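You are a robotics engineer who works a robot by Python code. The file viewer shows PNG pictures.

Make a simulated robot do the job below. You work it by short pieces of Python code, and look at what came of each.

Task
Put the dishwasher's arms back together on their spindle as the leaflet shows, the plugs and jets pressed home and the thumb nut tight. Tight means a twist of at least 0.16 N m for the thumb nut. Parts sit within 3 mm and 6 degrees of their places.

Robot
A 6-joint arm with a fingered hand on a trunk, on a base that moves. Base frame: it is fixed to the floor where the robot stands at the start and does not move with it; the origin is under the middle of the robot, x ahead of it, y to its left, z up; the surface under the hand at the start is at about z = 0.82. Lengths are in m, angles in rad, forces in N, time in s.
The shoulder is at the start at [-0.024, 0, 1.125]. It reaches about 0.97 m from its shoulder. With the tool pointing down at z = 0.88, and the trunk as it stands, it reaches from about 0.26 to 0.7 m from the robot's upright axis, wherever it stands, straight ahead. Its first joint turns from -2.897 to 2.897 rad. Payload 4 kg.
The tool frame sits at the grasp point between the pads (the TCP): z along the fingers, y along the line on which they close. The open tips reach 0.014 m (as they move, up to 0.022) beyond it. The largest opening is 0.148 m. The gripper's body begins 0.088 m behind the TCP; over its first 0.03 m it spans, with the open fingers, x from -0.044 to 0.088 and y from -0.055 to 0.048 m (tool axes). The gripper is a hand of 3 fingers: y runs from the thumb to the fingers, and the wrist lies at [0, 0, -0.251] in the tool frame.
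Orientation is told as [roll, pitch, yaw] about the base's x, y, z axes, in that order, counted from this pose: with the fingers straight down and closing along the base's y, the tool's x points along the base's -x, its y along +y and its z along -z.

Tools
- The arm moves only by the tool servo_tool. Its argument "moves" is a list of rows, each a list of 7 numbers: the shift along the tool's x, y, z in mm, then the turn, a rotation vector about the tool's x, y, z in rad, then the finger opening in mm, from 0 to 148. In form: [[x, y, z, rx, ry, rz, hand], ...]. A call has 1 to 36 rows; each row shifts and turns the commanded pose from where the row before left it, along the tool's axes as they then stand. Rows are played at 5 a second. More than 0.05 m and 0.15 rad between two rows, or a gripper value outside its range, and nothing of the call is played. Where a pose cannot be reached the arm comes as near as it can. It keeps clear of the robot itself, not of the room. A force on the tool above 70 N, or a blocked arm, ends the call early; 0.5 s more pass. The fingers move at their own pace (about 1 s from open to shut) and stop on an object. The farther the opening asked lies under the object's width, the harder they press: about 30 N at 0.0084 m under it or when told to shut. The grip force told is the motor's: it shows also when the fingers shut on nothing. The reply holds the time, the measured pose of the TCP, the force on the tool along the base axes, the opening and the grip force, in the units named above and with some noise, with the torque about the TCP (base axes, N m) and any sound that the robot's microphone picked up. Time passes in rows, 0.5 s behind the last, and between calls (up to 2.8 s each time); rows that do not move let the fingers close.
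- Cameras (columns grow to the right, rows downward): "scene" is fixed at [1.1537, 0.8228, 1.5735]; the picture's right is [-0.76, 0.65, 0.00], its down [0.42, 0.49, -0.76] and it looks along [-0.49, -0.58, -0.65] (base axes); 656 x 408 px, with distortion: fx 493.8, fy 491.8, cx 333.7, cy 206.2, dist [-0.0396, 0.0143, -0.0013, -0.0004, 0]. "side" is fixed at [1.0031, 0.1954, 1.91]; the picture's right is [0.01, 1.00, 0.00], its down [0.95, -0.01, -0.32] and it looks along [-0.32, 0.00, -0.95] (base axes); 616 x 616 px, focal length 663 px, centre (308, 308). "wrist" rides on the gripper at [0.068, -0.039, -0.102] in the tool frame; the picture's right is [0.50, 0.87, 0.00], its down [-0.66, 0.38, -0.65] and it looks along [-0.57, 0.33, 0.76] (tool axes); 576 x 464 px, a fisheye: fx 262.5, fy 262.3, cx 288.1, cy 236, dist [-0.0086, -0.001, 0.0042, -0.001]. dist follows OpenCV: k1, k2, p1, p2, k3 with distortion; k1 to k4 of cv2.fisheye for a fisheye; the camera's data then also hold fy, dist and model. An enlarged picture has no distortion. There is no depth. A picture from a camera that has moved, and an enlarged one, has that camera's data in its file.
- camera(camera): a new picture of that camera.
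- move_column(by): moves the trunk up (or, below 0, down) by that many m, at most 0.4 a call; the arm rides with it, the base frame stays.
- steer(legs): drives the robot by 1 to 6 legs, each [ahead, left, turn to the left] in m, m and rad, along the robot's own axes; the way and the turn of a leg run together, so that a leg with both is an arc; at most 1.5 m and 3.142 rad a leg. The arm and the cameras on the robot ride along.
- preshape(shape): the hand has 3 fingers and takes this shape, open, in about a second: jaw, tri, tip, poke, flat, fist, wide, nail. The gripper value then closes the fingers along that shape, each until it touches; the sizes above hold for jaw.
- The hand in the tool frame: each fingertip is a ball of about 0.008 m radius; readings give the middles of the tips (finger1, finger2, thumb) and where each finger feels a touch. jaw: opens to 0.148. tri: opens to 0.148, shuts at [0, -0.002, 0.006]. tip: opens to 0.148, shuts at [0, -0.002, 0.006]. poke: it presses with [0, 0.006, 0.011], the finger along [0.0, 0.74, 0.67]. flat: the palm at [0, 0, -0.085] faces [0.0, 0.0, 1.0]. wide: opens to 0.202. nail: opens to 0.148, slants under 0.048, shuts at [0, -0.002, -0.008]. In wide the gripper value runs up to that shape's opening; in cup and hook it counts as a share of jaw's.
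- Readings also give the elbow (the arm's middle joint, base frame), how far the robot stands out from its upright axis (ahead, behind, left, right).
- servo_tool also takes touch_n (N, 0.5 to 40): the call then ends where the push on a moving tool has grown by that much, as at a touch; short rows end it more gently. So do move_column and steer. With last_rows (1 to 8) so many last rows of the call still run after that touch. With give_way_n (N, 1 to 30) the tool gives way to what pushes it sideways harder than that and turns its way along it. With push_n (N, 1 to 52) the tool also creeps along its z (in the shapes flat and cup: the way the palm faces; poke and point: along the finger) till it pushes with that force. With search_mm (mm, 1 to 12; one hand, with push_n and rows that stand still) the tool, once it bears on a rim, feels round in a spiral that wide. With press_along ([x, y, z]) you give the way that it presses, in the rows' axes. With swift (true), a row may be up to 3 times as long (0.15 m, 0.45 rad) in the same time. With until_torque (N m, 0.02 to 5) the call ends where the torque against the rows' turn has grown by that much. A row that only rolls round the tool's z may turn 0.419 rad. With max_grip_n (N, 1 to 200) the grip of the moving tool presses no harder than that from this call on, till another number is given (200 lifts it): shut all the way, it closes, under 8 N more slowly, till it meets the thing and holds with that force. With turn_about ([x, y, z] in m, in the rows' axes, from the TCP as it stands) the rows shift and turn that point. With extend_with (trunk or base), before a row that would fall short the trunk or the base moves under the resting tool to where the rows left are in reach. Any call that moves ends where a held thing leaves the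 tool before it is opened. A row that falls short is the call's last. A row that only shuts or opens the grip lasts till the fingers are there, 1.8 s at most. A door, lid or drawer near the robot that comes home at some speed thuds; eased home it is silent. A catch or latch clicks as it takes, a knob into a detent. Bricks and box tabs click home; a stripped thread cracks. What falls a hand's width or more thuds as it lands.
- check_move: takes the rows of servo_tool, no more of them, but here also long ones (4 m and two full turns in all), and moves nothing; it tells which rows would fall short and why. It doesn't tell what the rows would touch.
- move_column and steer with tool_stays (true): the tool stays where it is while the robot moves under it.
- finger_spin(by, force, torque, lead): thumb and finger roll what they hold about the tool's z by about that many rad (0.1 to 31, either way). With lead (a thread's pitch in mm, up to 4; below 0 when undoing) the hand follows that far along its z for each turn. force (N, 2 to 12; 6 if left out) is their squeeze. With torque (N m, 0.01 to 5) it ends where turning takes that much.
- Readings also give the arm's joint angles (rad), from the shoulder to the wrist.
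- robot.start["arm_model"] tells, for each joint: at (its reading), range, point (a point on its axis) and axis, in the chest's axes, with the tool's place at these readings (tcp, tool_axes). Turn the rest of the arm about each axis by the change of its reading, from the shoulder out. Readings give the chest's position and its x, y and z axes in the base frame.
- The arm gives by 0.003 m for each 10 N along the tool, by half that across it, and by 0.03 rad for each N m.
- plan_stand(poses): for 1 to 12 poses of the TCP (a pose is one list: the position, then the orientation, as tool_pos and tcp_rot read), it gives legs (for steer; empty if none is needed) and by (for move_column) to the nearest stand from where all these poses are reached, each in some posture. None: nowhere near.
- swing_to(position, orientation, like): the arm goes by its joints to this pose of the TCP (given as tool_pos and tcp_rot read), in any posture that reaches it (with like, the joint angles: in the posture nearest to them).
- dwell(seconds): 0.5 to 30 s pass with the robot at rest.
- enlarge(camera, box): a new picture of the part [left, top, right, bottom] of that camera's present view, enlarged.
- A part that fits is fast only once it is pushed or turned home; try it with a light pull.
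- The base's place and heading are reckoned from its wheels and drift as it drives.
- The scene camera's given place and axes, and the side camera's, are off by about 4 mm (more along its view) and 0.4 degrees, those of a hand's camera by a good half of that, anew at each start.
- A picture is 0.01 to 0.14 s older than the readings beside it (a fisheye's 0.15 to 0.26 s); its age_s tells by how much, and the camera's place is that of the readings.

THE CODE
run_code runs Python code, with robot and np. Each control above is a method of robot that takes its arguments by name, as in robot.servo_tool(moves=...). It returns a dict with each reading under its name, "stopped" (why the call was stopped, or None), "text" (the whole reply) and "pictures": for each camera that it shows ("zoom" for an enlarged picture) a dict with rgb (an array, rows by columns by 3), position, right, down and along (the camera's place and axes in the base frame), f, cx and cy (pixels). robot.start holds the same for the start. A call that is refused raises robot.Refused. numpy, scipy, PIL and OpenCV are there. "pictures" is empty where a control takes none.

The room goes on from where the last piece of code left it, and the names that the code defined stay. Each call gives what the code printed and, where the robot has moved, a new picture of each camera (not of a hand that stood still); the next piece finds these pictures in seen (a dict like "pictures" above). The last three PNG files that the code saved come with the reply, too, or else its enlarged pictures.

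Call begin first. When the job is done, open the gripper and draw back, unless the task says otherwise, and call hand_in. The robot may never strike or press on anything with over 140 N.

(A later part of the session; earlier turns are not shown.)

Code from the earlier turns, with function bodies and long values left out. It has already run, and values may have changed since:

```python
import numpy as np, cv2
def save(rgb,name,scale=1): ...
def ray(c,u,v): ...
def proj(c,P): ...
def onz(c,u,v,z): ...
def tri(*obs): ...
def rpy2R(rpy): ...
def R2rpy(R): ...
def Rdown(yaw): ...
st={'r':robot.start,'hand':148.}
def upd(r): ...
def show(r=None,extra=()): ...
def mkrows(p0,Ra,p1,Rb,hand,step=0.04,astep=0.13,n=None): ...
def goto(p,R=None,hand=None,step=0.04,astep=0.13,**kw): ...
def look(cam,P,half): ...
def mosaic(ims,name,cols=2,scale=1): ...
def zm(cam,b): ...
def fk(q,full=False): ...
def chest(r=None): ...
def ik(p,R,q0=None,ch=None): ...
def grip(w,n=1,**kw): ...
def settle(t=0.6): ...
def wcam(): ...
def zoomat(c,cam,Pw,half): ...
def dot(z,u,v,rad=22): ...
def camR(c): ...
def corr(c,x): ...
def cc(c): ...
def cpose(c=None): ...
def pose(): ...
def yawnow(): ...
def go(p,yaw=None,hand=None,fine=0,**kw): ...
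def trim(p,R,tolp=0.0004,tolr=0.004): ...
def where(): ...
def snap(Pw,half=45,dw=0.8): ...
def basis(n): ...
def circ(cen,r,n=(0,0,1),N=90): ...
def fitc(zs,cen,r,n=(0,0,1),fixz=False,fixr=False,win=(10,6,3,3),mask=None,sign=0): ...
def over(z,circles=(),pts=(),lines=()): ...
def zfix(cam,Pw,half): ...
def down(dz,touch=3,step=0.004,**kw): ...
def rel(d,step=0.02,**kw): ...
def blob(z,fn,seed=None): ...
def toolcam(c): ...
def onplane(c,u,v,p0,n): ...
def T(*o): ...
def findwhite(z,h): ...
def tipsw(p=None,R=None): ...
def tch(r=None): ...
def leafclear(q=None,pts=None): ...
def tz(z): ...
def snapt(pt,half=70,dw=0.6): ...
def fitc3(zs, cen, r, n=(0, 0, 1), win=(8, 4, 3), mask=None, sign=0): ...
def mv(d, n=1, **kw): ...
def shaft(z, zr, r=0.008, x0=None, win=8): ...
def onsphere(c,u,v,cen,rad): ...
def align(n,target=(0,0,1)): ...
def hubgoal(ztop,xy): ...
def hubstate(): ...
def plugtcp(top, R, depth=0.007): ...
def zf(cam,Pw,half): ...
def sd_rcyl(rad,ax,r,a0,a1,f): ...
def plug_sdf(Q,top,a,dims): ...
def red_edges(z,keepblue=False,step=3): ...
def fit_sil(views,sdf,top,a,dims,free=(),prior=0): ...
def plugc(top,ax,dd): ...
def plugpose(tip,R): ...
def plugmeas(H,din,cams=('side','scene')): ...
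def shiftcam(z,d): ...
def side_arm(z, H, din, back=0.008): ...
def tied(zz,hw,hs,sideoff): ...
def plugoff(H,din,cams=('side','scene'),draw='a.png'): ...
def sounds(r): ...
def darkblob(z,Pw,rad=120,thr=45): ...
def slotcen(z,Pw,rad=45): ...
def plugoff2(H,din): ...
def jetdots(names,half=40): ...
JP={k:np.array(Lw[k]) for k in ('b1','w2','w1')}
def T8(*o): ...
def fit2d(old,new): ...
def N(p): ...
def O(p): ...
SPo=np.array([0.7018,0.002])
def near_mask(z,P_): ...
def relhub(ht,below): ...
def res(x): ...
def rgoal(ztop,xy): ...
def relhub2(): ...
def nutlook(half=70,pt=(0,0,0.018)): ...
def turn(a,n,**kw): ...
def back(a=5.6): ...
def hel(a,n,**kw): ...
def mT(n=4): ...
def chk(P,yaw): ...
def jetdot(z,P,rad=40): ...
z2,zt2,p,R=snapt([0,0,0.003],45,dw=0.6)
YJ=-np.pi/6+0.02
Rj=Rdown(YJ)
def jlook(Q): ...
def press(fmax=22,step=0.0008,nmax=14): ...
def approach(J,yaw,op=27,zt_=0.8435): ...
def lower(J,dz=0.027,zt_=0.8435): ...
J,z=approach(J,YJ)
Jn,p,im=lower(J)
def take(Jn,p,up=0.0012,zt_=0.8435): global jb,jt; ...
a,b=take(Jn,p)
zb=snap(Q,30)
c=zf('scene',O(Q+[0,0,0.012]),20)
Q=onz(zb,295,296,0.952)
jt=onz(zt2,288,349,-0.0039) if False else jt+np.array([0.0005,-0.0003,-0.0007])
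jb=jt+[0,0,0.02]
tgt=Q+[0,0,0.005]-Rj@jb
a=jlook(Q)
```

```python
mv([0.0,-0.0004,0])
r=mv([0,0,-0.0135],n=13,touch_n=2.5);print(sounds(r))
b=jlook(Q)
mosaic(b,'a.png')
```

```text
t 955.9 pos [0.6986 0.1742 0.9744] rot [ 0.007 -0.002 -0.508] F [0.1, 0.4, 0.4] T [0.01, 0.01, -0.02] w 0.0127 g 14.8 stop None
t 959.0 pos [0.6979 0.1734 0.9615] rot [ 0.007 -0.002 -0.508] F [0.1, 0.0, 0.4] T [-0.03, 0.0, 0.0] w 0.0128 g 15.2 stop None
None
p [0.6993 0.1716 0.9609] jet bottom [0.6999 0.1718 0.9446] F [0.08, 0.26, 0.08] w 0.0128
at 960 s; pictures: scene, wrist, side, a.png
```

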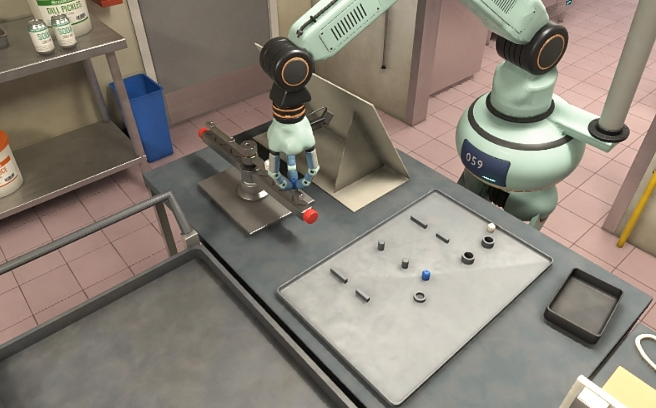

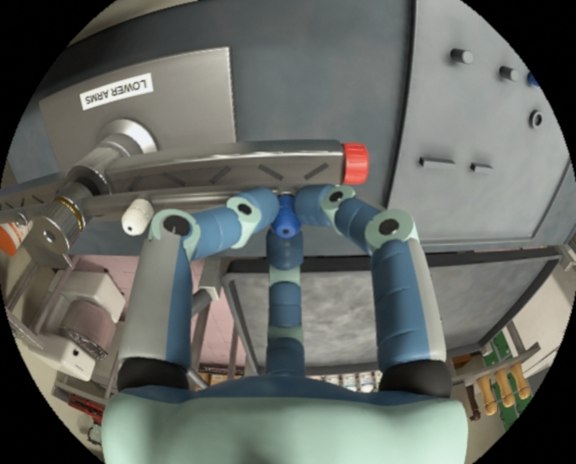

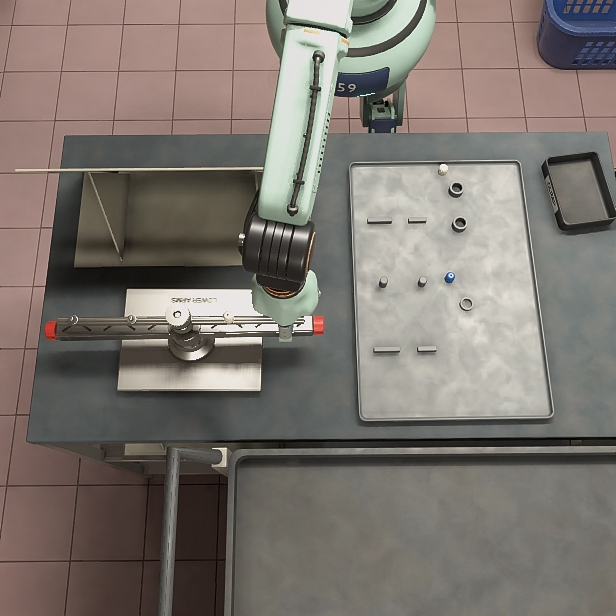

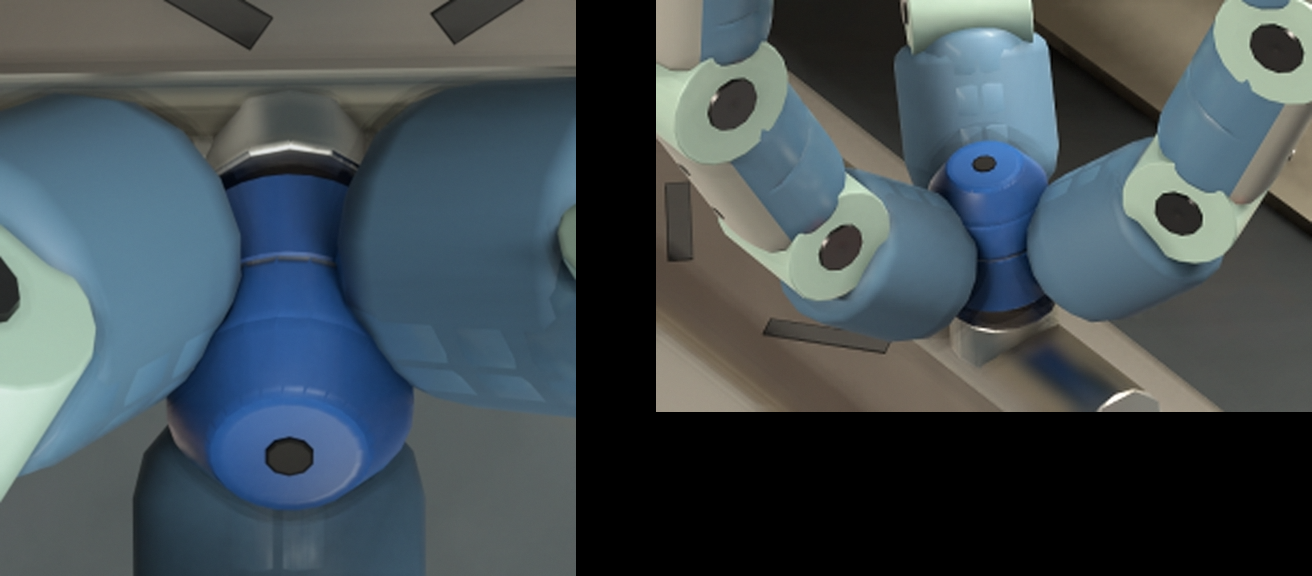

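```python
def heard(r): return 'snap' in r['text'] or 'heard' in r['text']
def press(fmax=8,step=0.001,nmax=24,fafter=4.5):
    snapped=False;tot=0
    for k in range(nmax):
        p,R=pose();row=[*map(float,R.T@np.array([0,0,-step*1000])),0,0,0,float(st['hand'])]
        r=upd(robot.servo_tool(moves=[row]));sounds(r);tot+=step
        r2=settle(0.5);sounds(r2);p,R=pose()
        snapped=snapped or heard(r) or heard(r2)
        print(k,np.round(p,4),r2['mean force'],r2['width'],r['stopped'])
        if r2['mean force'][2]>(fafter if snapped else fmax) or r['stopped']: break
    return snapped,tot
sn,tot=press();print(sn,tot)
b=jlook(Q)
c=zf('scene',[*SPo+[0,0.06],0.93],70)
mosaic(b+[c['rgb']],'a.png')
```

```text
0 [0.6986 0.1731 0.9624] [0.09, -0.11, -0.25] 0.013 None
1 [0.6984 0.1731 0.96  ] [0.14, -1.36, -0.48] 0.013 None
2 [0.6975 0.1732 0.9591] [-0.34, -1.28, 0.05] 0.0129 None
3 [0.6986 0.1726 0.9578] [-0.53, -0.77, 0.17] 0.0132 None
4 [0.6984 0.1734 0.9564] [-0.14, -0.32, 0.16] 0.0133 None
5 [0.6992 0.174  0.955 ] [0.64, -1.86, 0.39] 0.0126 None
6 [0.6988 0.1733 0.9553] [-0.23, -0.67, 0.48] 0.0123 None
7 [0.6997 0.1735 0.9538] [0.15, -0.28, 0.82] 0.0123 None
8 [0.6989 0.1725 0.9518] [0.11, -0.55, 0.3] 0.0132 None
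9 [0.699  0.1734 0.9528] [-0.5, -0.57, 0.39] 0.0132 None
10 [0.6989 0.1731 0.9514] [0.2, 0.29, 1.41] 0.0133 None
   SOUND ['heard: snap']
11 [0.6983 0.1725 0.9499] [-0.07, -0.06, 1.7] 0.0128 None
12 [0.6987 0.1719 0.9481] [-0.3, 0.02, 2.41] 0.0128 None
13 [0.6987 0.1719 0.9481] [0.01, -0.3, 2.69] 0.0128 None
14 [0.7001 0.1725 0.9485] [0.16, -1.47, 3.73] 0.0129 None
15 [0.6985 0.1728 0.9473] [0.11, -0.48, 3.79] 0.0134 None
16 [0.699  0.173  0.9459] [-0.54, -0.31, 5.01] 0.0133 None
True 0.017000000000000008
p [0.699  0.173  0.9459] jet bottom [0.6997 0.1732 0.9297] F [0.05, -0.1, 5.49] w 0.0132
at 981 s; pictures: scene, wrist, side, a.png
```

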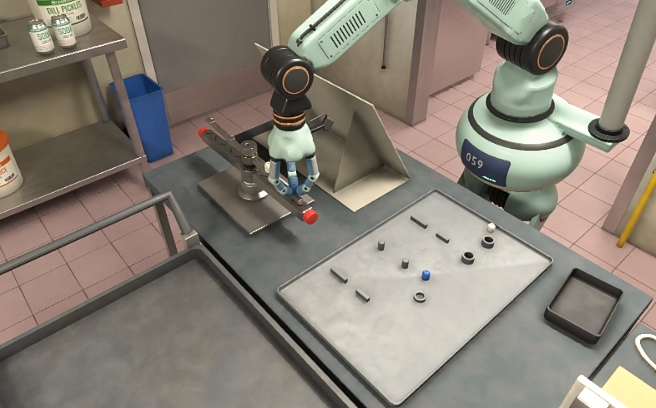

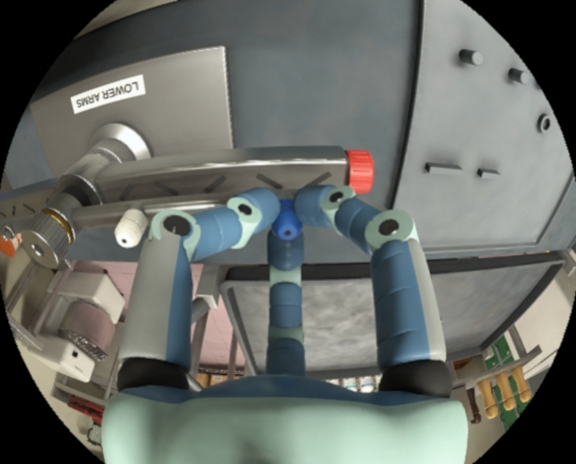

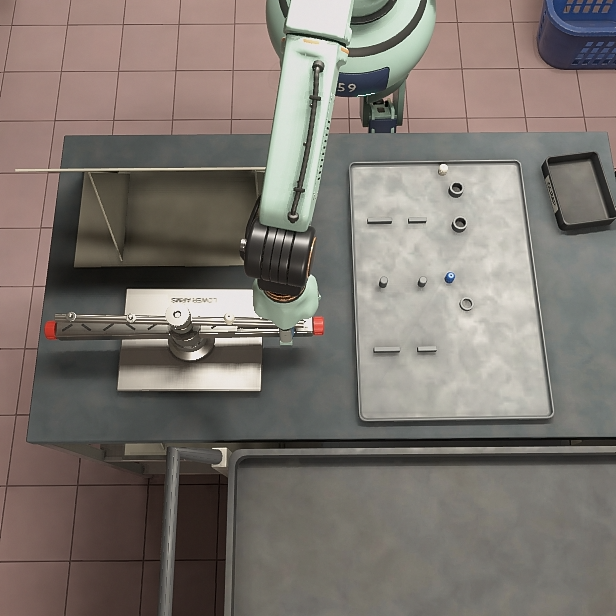

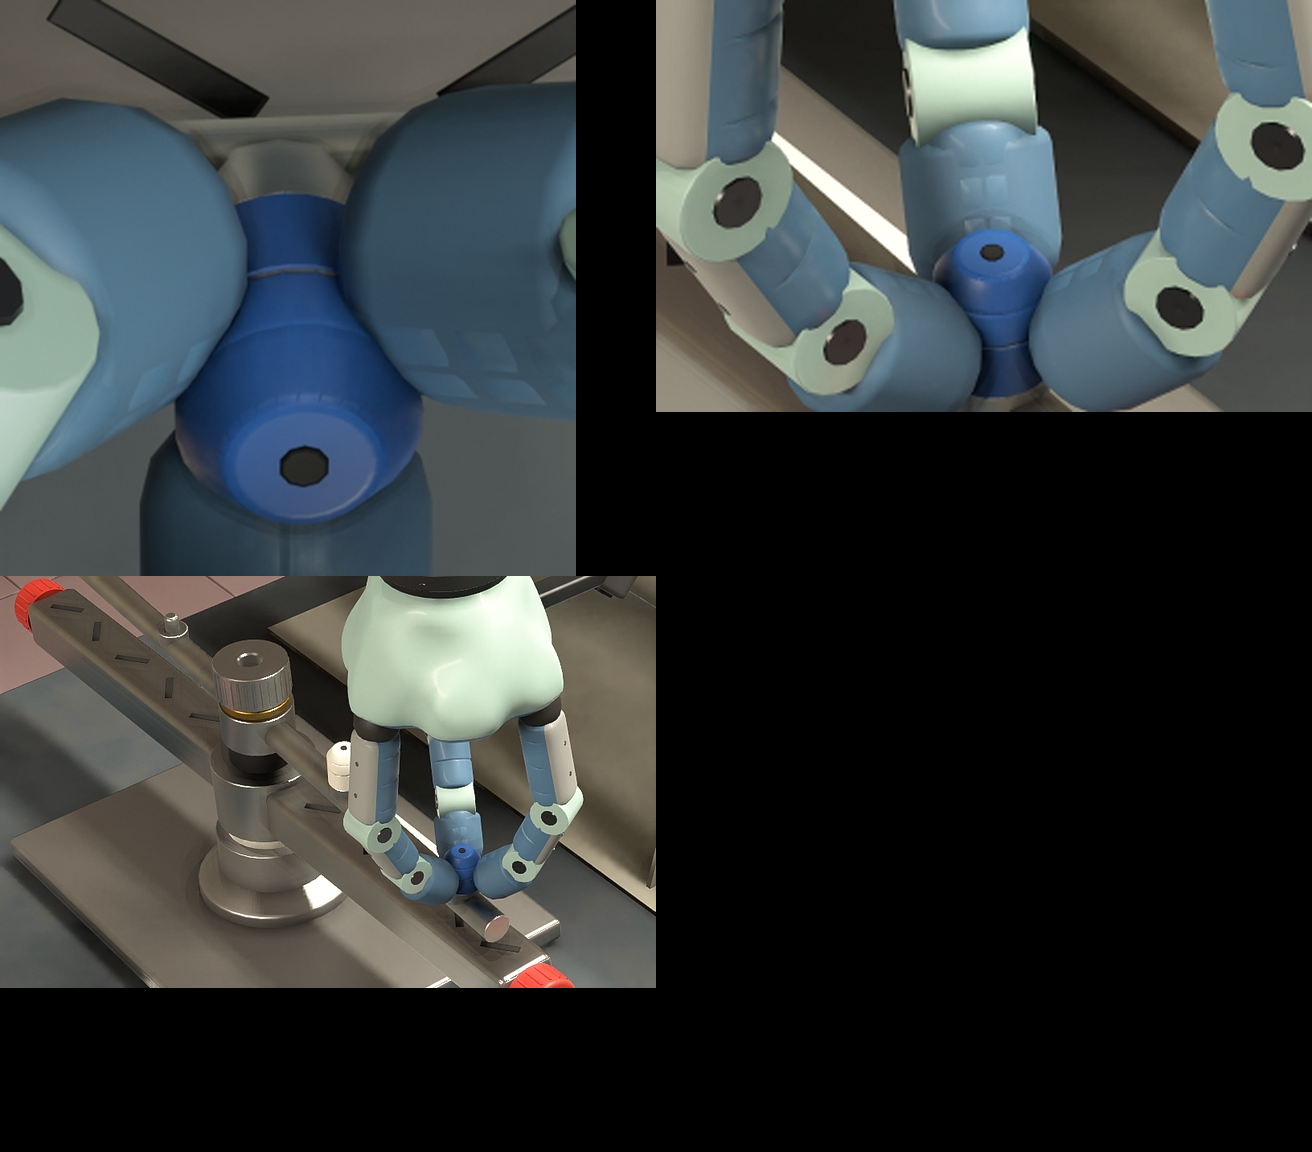

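```python
def leave(Q,up):
    r=mv([0,0,up],n=int(up/0.001));r=settle(0.5);print(r['mean force']);where()
    r=grip(20,2);r=grip(26,1)
    r=mv([0,0,0.035],n=5)
    z=snap(Q,30)
    c=zf('scene',O(Q+[0,0,0.002]),16)
    s=zf('side',[*SPo,0.92],150)
    c2=zf('scene',[*SPo,0.93],80)
    mosaic([z['rgb'],c['rgb'],s['rgb'],c2['rgb']],'a.png')
leave(Q,0.0135)
```

```text
t 983.8 pos [0.6978 0.1739 0.9582] rot [ 0.007 -0.002 -0.505] F [-0.7, -2.3, -1.3] T [-0.01, -0.01, 0.04] w 0.0132 g 15.3 stop None
[0.28, -2.08, -0.7]
  true-ish [0.6982 0.1736 0.958 ] [ 0.0066 -0.0026 -0.5075]
t 987.5 pos [0.6991 0.1745 0.9926] rot [ 0.004 -0.003 -0.509] F [0.0, 0.2, 0.1] T [0.01, -0.04, 0.02] w 0.0261 g 0.1 stop None
at 988 s; pictures: scene, wrist, side, a.png
```

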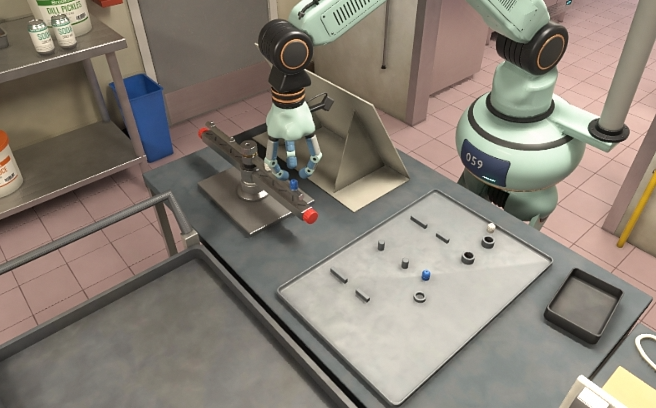

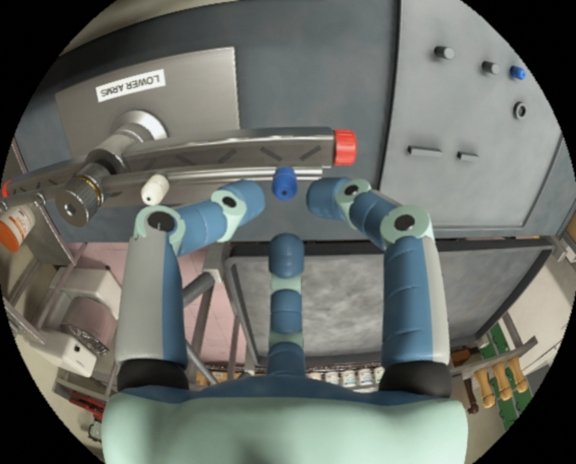

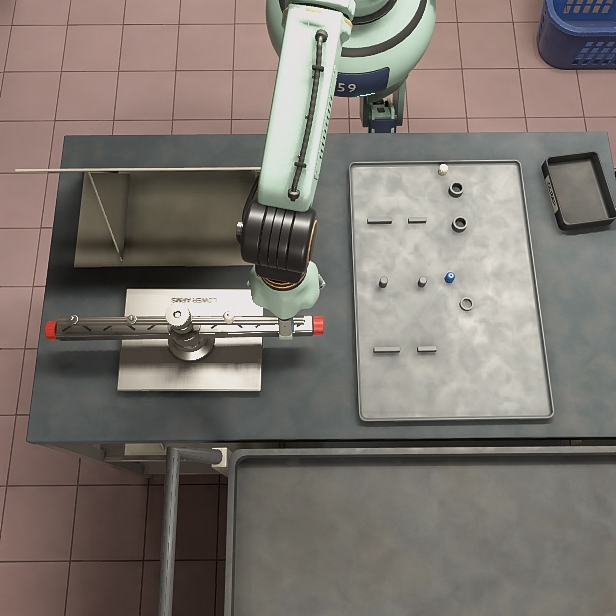

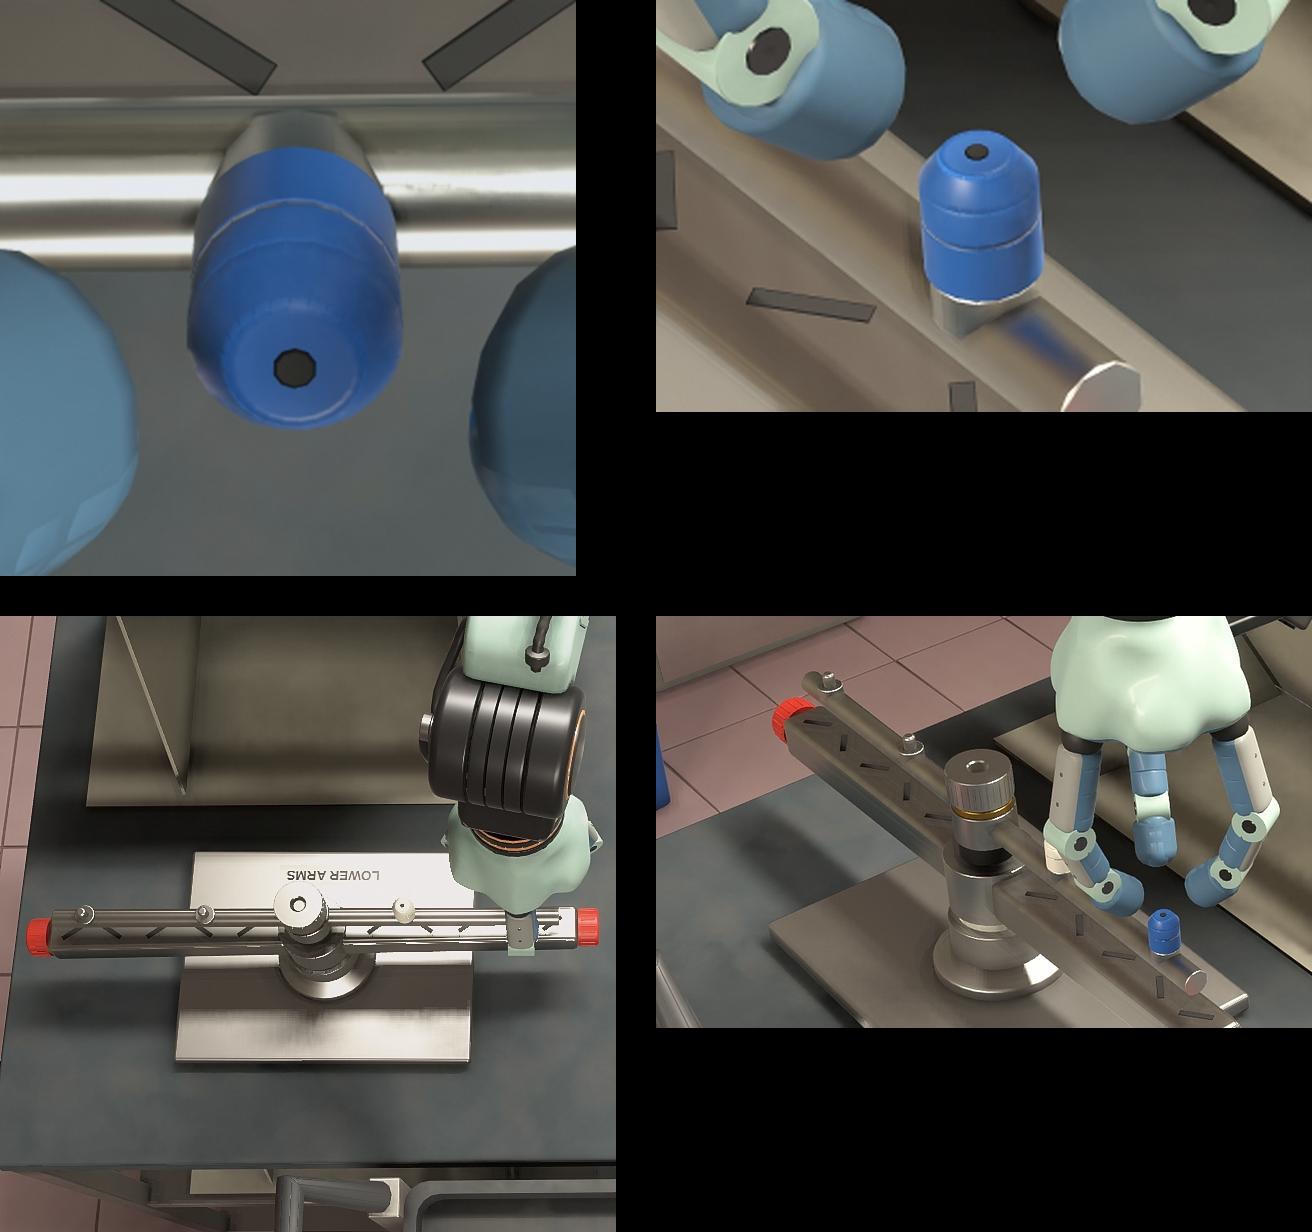

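```python
p,R=pose()
go([p[0],p[1],1.02],YJ)
go([0.68,0.36,1.02],-np.pi/2)
yw=np.radians(-150)
J=N(JP['w1']);J[2]=0.8435
go([0.42,0.44,0.95],yw)
go([J[0],J[1],0.90],-np.pi/2,fine=1)
za=snap(J-[0.005,0,0.01],40)
go([J[0],J[1],0.885],yw,fine=1)
zb=snap(J-[0.005,0,0.01],45)
c=zf('scene',[*JP['w1'][:2],0.833],16);s=zf('side',[*JP['w1'][:2],0.833],25)
mosaic([over(za,pts=[J]),over(zb,pts=[J]),c['rgb'],s['rgb']],'a.png')
```

```text
t 989.0 pos [0.6979 0.1733 1.0199] rot [-0.009  0.001 -0.502] F [-0.1, -0.1, 0.1] T [0.01, -0.01, 0.03] w 0.0261 g 0.1 stop None
t 991.2 pos [0.6773 0.3615 1.0193] rot [-0.003 -0.004 -1.569] F [0.6, -0.2, 0.3] T [0.01, 0.01, 0.02] w 0.0261 g 0.0 stop None
t 993.4 pos [0.422  0.4389 0.9502] rot [-0.001  0.006 -2.616] F [0.1, 0.4, 0.7] T [-0.01, -0.03, -0.01] w 0.0261 g 0.1 stop None
t 995.5 pos [0.367  0.448  0.9013] rot [-0.002  0.003 -1.566] F [-0.5, 0.6, -0.2] T [0.0, 0.01, 0.01] w 0.0261 g 0.2 stop None
t 999.9 pos [0.3666 0.4499 0.8844] rot [-0.002  0.001 -2.624] F [-0.3, -0.2, 0.1] T [0.01, 0.04, 0.01] w 0.0261 g 0.0 stop None
at 1002 s; pictures: scene, wrist, side, a.png
```

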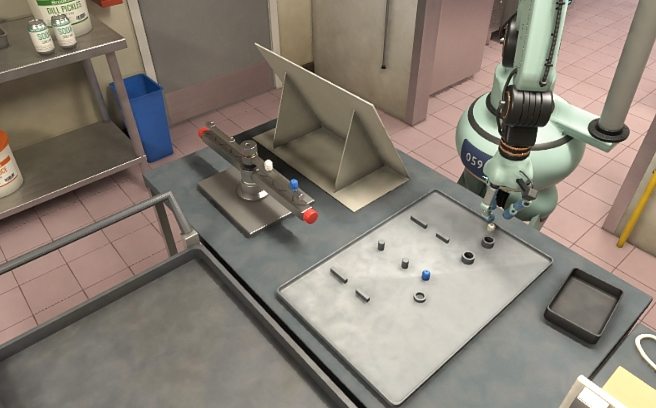

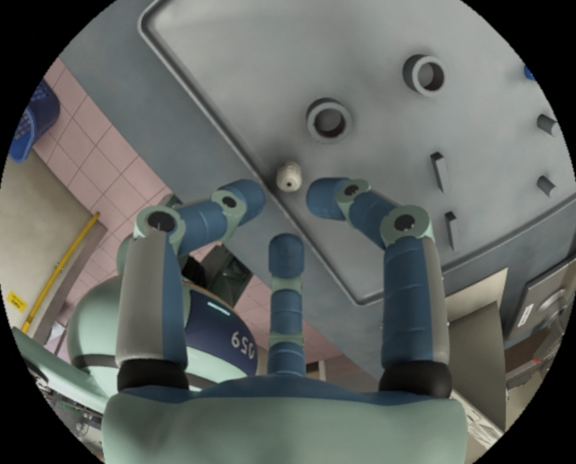

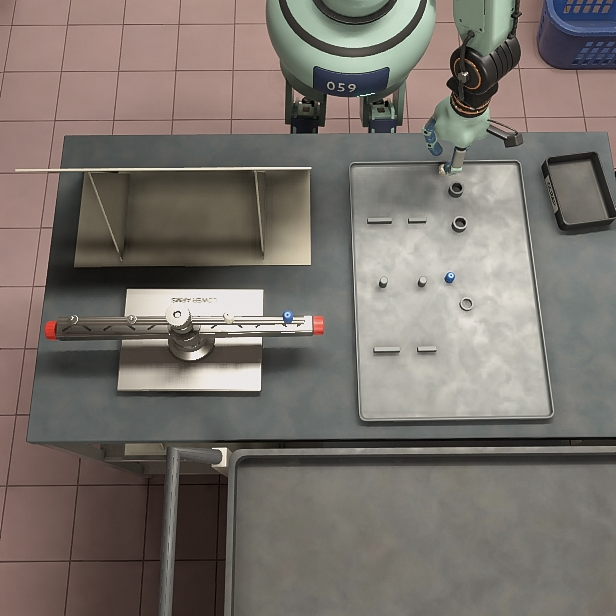

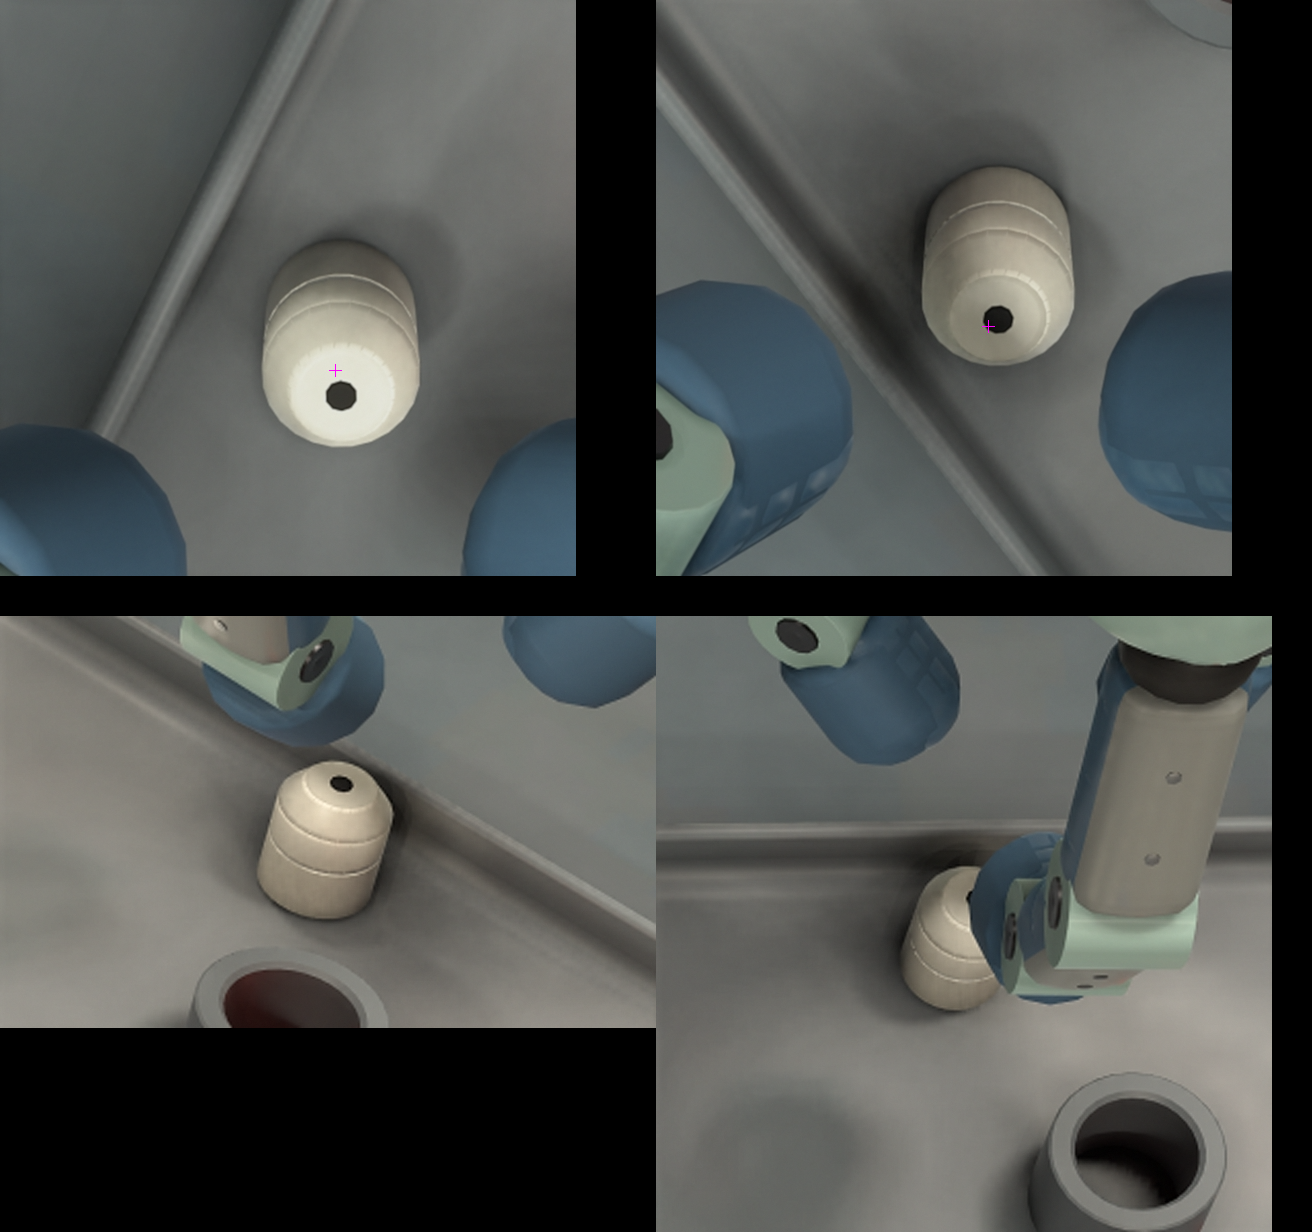

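```python
da=jetdot(za,J,40);db=jetdot(zb,J,40)
Jt=tri((za,*da[:2]),(zb,*db[:2]));print(Jt)
for zz in (0.828,0.830,0.832,0.834,0.836,0.838):
    A=[onz(za,u,v,zz) for u,v in ((316,0),(105,428))];B=[onz(zb,u,v,zz) for u,v in ((0,78),(392,576))]
    f=lambda L:np.interp(0.448,[L[1][1],L[0][1]],[L[1][0],L[0][0]])
    print(zz,round(f(A),4),round(f(B),4),np.round(A,4).tolist(),np.round(B,4).tolist())
```

```text
(array([0.3705, 0.4478, 0.8443]), [0.001, 0.001])
0.828 0.3536 0.3512 [[0.3527, 0.4733, 0.828], [0.3544, 0.423, 0.828]] [[0.3497, 0.4821, 0.828], [0.3532, 0.4054, 0.828]]
0.83 0.3533 0.352 [[0.3525, 0.4738, 0.83], [0.3541, 0.4241, 0.83]] [[0.3504, 0.4826, 0.83], [0.3539, 0.4068, 0.83]]
0.832 0.3531 0.3528 [[0.3522, 0.4743, 0.832], [0.3538, 0.4252, 0.832]] [[0.3512, 0.4831, 0.832], [0.3546, 0.4082, 0.832]]
0.834 0.3528 0.3536 [[0.3519, 0.4748, 0.834], [0.3536, 0.4263, 0.834]] [[0.3519, 0.4836, 0.834], [0.3553, 0.4097, 0.834]]
0.836 0.3526 0.3543 [[0.3516, 0.4753, 0.836], [0.3533, 0.4274, 0.836]] [[0.3527, 0.484, 0.836], [0.3561, 0.4111, 0.836]]
0.838 0.3523 0.3551 [[0.3514, 0.4759, 0.838], [0.353, 0.4285, 0.838]] [[0.3534, 0.4845, 0.838], [0.3568, 0.4126, 0.838]]
at 1002 s; pictures: none, as the robot has not moved
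```

```python
J=np.array([0.3705,0.4478,0.8435]);yw=np.radians(-150)+0.03
grip(22,2)
go([J[0]+0.001,J[1],0.864],yw,fine=1,step=0.01)
z=snap(J,45);p,R=where();d=jetdot(z,J,30);J=onz(z,*d[:2],0.8438);print('J',J,d,st['r']['width'])
mv([(J[0]+0.001-p[0])*0.8,(J[1]-p[1])*0.8,0])
mv([0,0,-0.007],n=3)
z1,zt,p,R=snapt([0,0,0.008],45,dw=0.6);where();d=jetdot(z1,J,40);Jn=onz(z1,*d[:2],0.8438);print('off',Jn-p)
mosaic([over(z,pts=[J]),over(z1,pts=[Jn,[p[0],p[1],0.8438]])],'a.png')
```

```text
t 1003.7 pos [0.3725 0.4466 0.8644] rot [-0.001 -0.004 -2.59 ] F [0.3, 0.7, -0.2] T [0.01, 0.0, 0.01] w 0.0218 g 0.0 stop None
  true-ish [0.3721 0.4468 0.8635] [-0.0005 -0.0033 -2.5846]
J [0.3709 0.4469 0.8438] (np.float64(296.07894736842104), np.float64(301.36842105263156), np.int32(798)) 0.0218
t 1005.8 pos [0.3715 0.449  0.8642] rot [-0.002 -0.002 -2.583] F [0.6, -0.3, 0.3] T [0.0, 0.0, -0.02] w 0.0218 g 0.1 stop None
t 1006.8 pos [0.371  0.4487 0.8565] rot [-0.002 -0.002 -2.583] F [0.4, -0.3, 0.0] T [-0.01, -0.02, 0.01] w 0.0218 g 0.0 stop None
  true-ish [0.3709 0.4474 0.8574] [-0.0025 -0.0019 -2.5837]
off [-0.0015 -0.0006 -0.0136]
at 1007 s; pictures: scene, wrist, side, a.png
```

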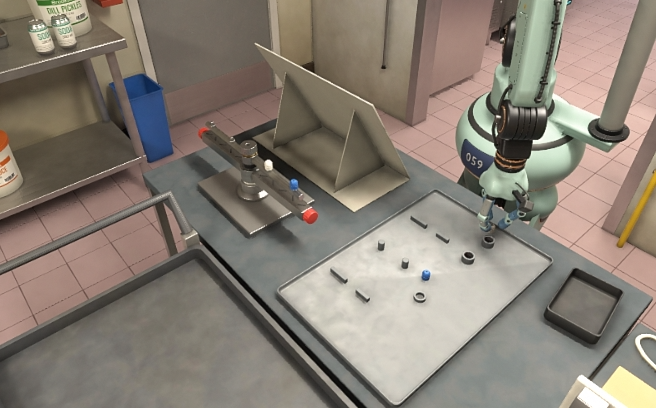

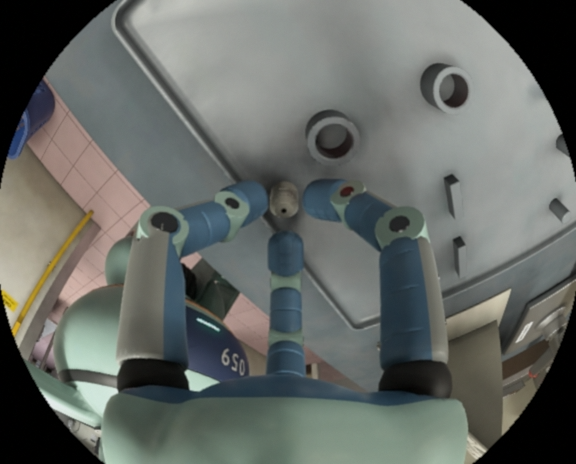

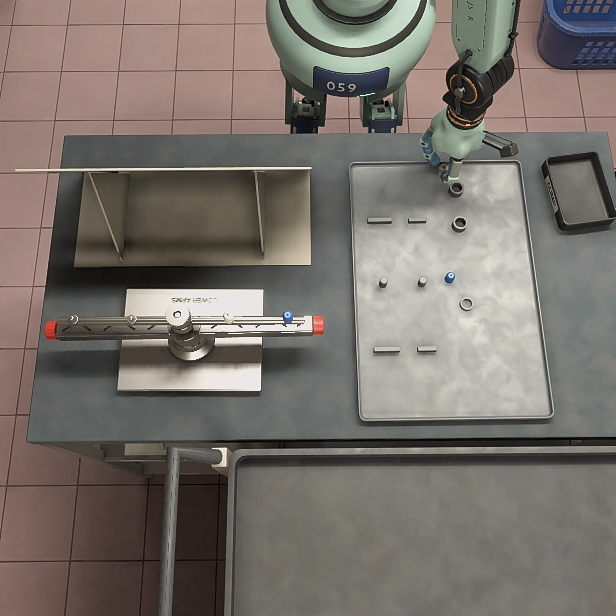

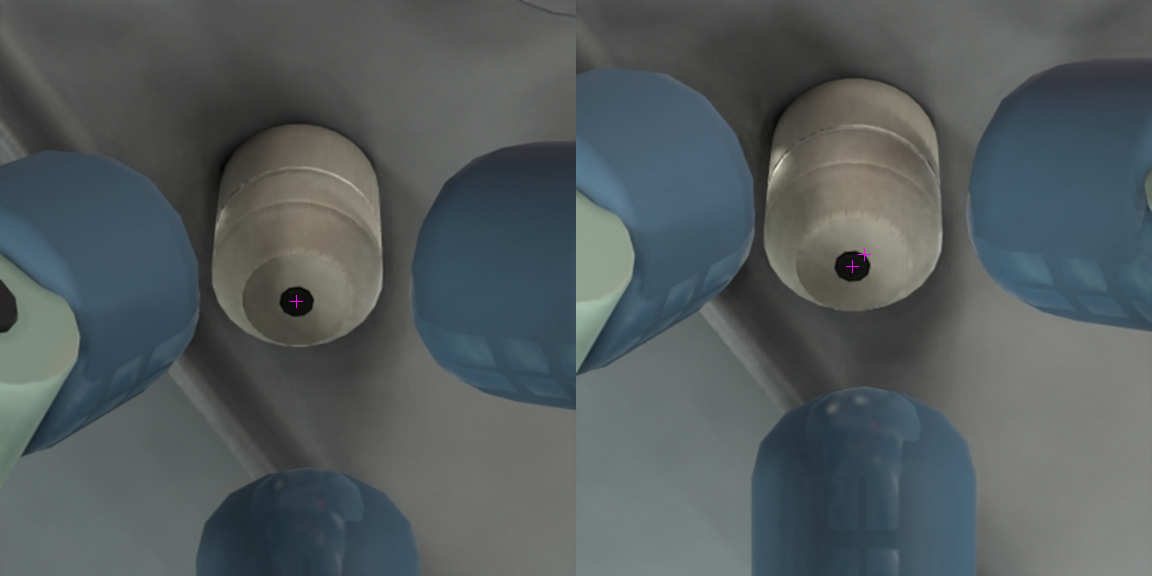

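```python
r=mv([0,-0.0004,-0.017],n=12,touch_n=2)
z1,zt,p,R=snapt([0,0,0.003],45,dw=0.6);where();d=jetdot(z1,J,40);Jn=onz(z1,*d[:2],0.8438);print('off',Jn-p,tch(),st['r']['mean force'])
c=zf('scene',[*JP['w1'][:2],0.836],16)
mosaic([over(z1,pts=[Jn,[p[0],p[1],0.8438]]),c['rgb']],'a.png')
```

```text
t 1010.1 pos [0.3705 0.4478 0.8394] rot [-0.002 -0.002 -2.583] F [0.1, -0.4, 0.2] T [0.0, 0.03, 0.0] w 0.0218 g 0.1 stop None
  true-ish [0.3714 0.4479 0.8406] [-0.001  -0.0016 -2.5841]
off [-0.0016 -0.0006  0.0032] [None, [-0.0246, 0.0089, 0.0059], None] [0.06, 0.38, 0.84]
at 1011 s; pictures: scene, wrist, side, a.png
```

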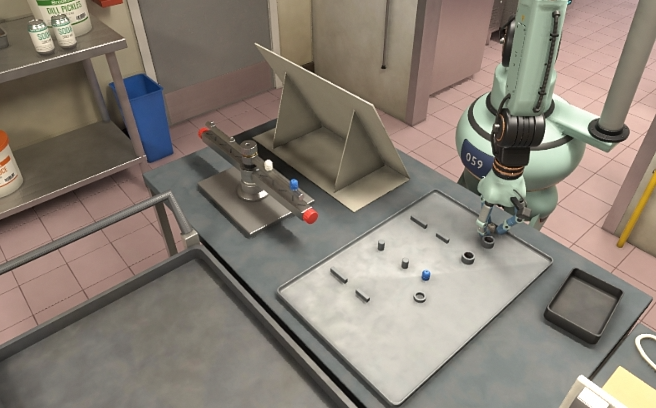

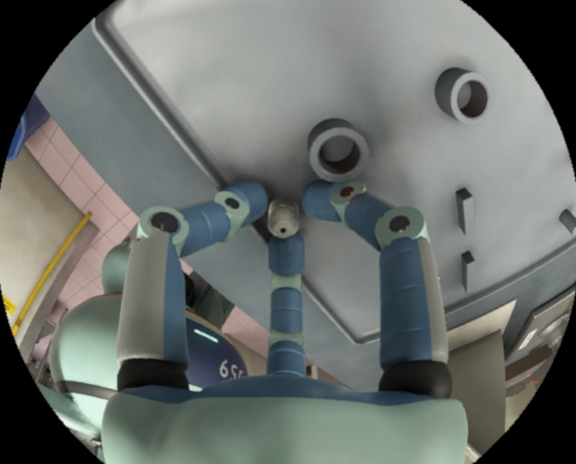

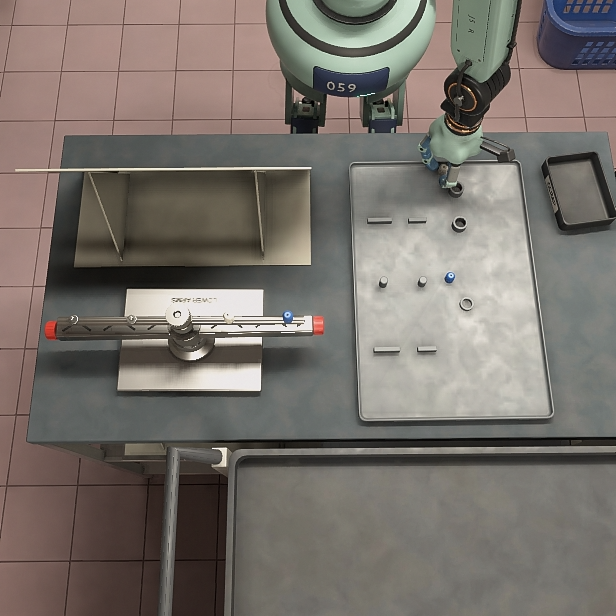

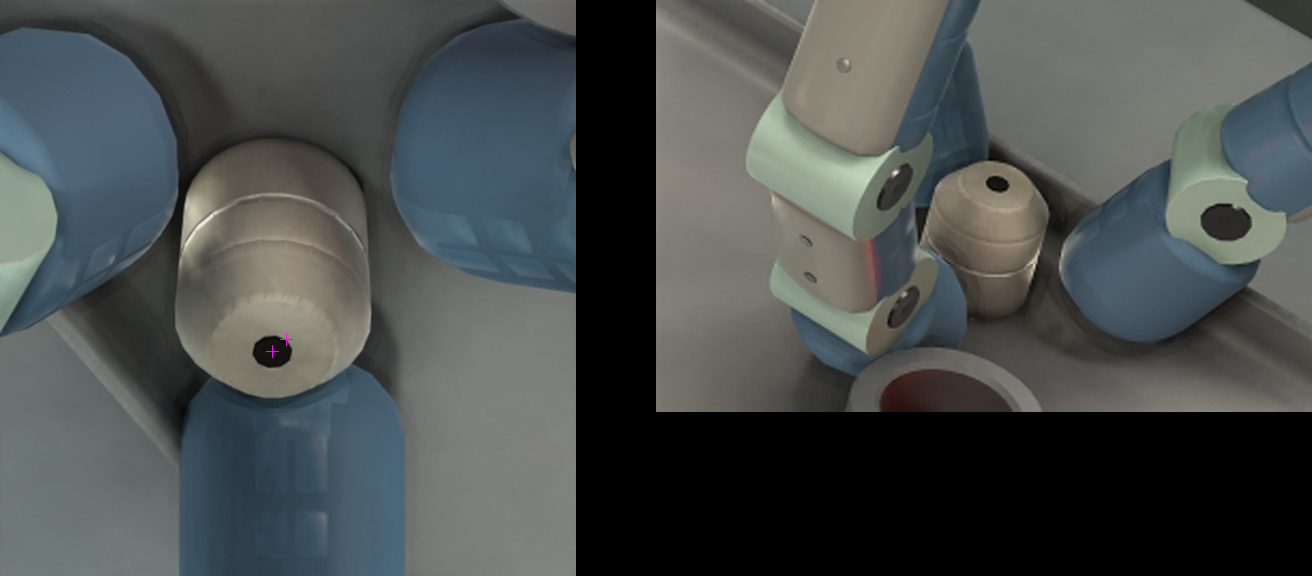

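```python
grip(18,2,max_grip_n=6)
a,b=take(Jn,p,up=0.0,zt_=0.8438)
mosaic([a,b],'a.png')
```

```text
t 1012.3 pos [0.3694 0.4476 0.8404] rot [-0.002 -0.002 -2.583] F [0.6, -0.1, 0.2] T [0.06, 0.03, -0.01] w 0.0172 g 0.7 stop None
t 1014.5 pos [0.3695 0.4476 0.8403] rot [-0.002 -0.002 -2.583] F [0.2, 0.0, -0.5] T [0.0, -0.03, 0.02] w 0.0158 g 15.4 stop None
   touch [[0.0053, 0.0037, 0.0044], [-0.0071, 0.0034, 0.0053], [-0.0004, -0.0105, 0.0054]]
   fingertips [[0.0105, 0.0057, 0.0049], [-0.0107, 0.0072, 0.0049], [0.0002, -0.0148, 0.005]]
t 1016.7 pos [0.3692 0.4478 0.8689] rot [-0.002 -0.002 -2.583] F [0.8, 1.1, 0.4] T [0.02, 0.0, 0.0] w 0.0159 g 15.1 stop None
[[0.0055, 0.0023, 0.0052], [-0.0065, 0.0035, 0.0049], [0.0, -0.0107, 0.0045]] 0.0159
jt [-0.0006 -0.0024 -0.0044] (np.float64(255.87040618955513), np.float64(341.70696324951643), np.int32(1034))
at 1017 s; pictures: scene, wrist, side, a.png
```

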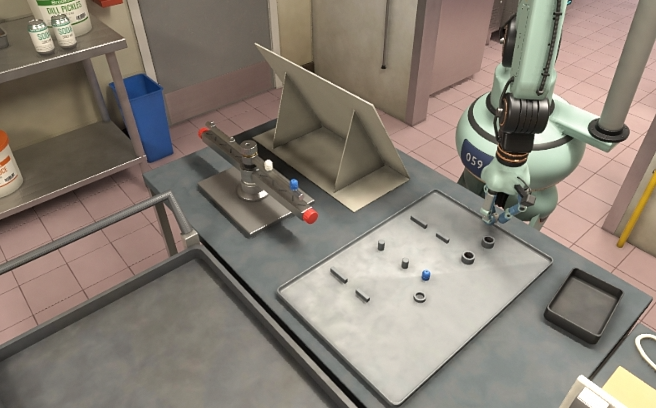

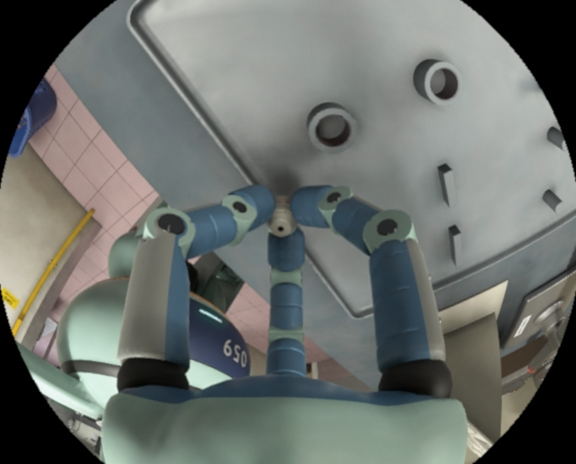

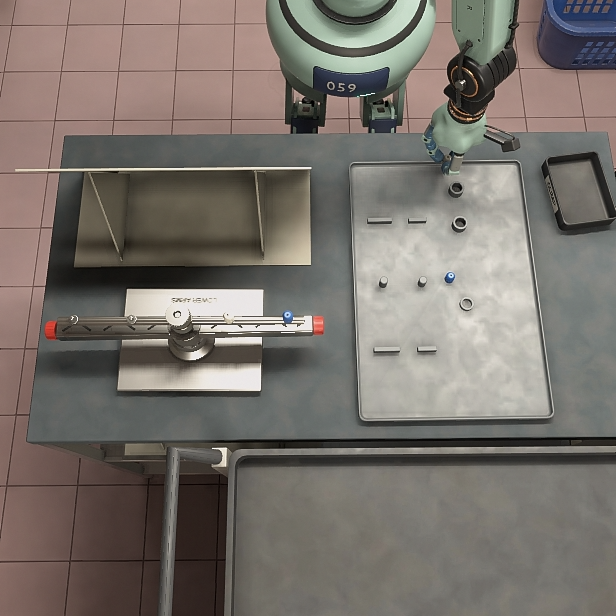

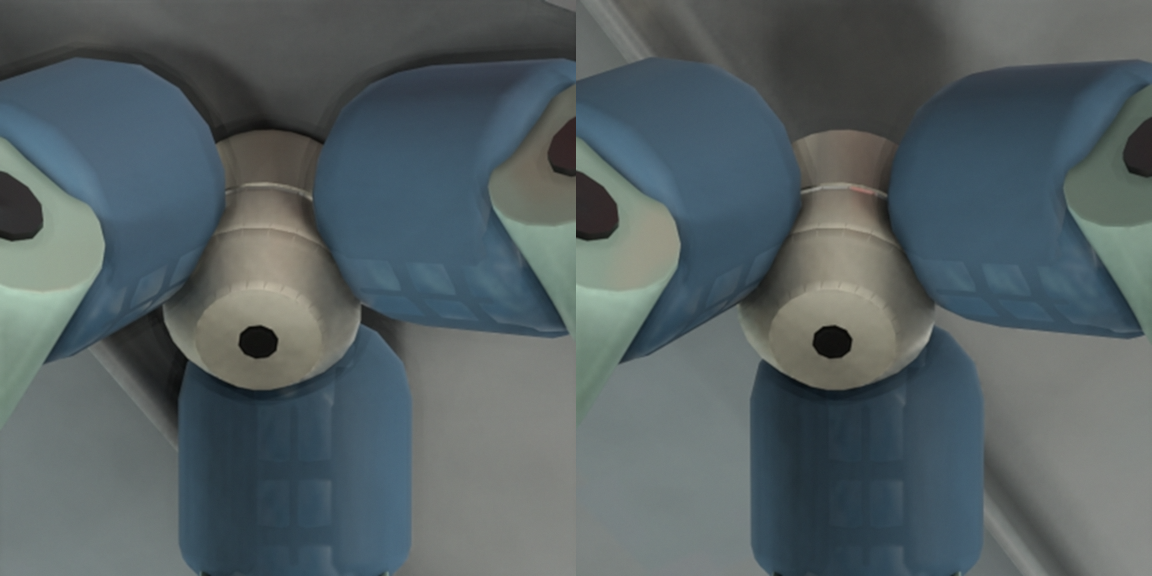

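```python
go([0.39,0.46,0.90],yw,step=0.02)
go([0.55,0.535,0.89],YJ,step=0.02)
go([0.55,0.535,0.848],YJ,step=0.01,fine=1)
r=mv([0,0,-0.012],n=12,touch_n=1.5);settle(0.5);p,R=where();print(tch(),st['r']['mean force'])
r=grip(20,3,max_grip_n=6);r=grip(27,2)
z1,zt,p,R=snapt([0,0,0.0],45,dw=0.8);where()
d=jetdot(z1,[p[0],p[1],0.8438],55);Jn=onz(z1,*d[:2],0.8438);print('off',Jn-p,tch())
c=zf('scene',O(np.array([0.55,0.535,0.836])),16)
mosaic([over(z1,pts=[Jn,[p[0],p[1],0.8438]]),c['rgb']],'a.png')
```

```text
t 1018.2 pos [0.3899 0.4615 0.8998] rot [-0.002 -0.002 -2.583] F [0.5, -0.1, 0.3] T [0.01, 0.01, 0.04] w 0.0159 g 14.8 stop None
t 1022.0 pos [0.5502 0.5347 0.8911] rot [ 0.001 -0.001 -0.512] F [-0.5, 0.5, -0.1] T [0.02, -0.05, 0.03] w 0.0159 g 14.3 stop None
t 1023.5 pos [0.5476 0.5371 0.8483] rot [-0.001 -0.001 -0.496] F [0.2, 0.4, 0.4] T [-0.01, 0.01, -0.01] w 0.0159 g 14.7 stop None
t 1027.5 pos [0.5484 0.5356 0.8398] rot [-0.001 -0.001 -0.503] F [0.4, 0.1, -0.1] T [-0.02, -0.01, -0.02] w 0.0153 g 15.1 stop stopped in row 11: the force on the tool changed by as much as was asked; the commanded pose now lies on the row's line, as far along as the tool got
  true-ish [0.5499 0.5349 0.8396] [ 0.0006 -0.0023 -0.5068]
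[[0.0067, 0.0017, 0.0042], [-0.007, 0.0028, 0.0054], [-0.0001, -0.0103, 0.0047]] [-0.05, -0.07, 0.33]
  true-ish [0.55   0.535  0.8394] [ 0.0007 -0.0022 -0.5068]
off [-0.0007 -0.0021  0.0044] None
at 1031 s; pictures: scene, wrist, side, a.png
```

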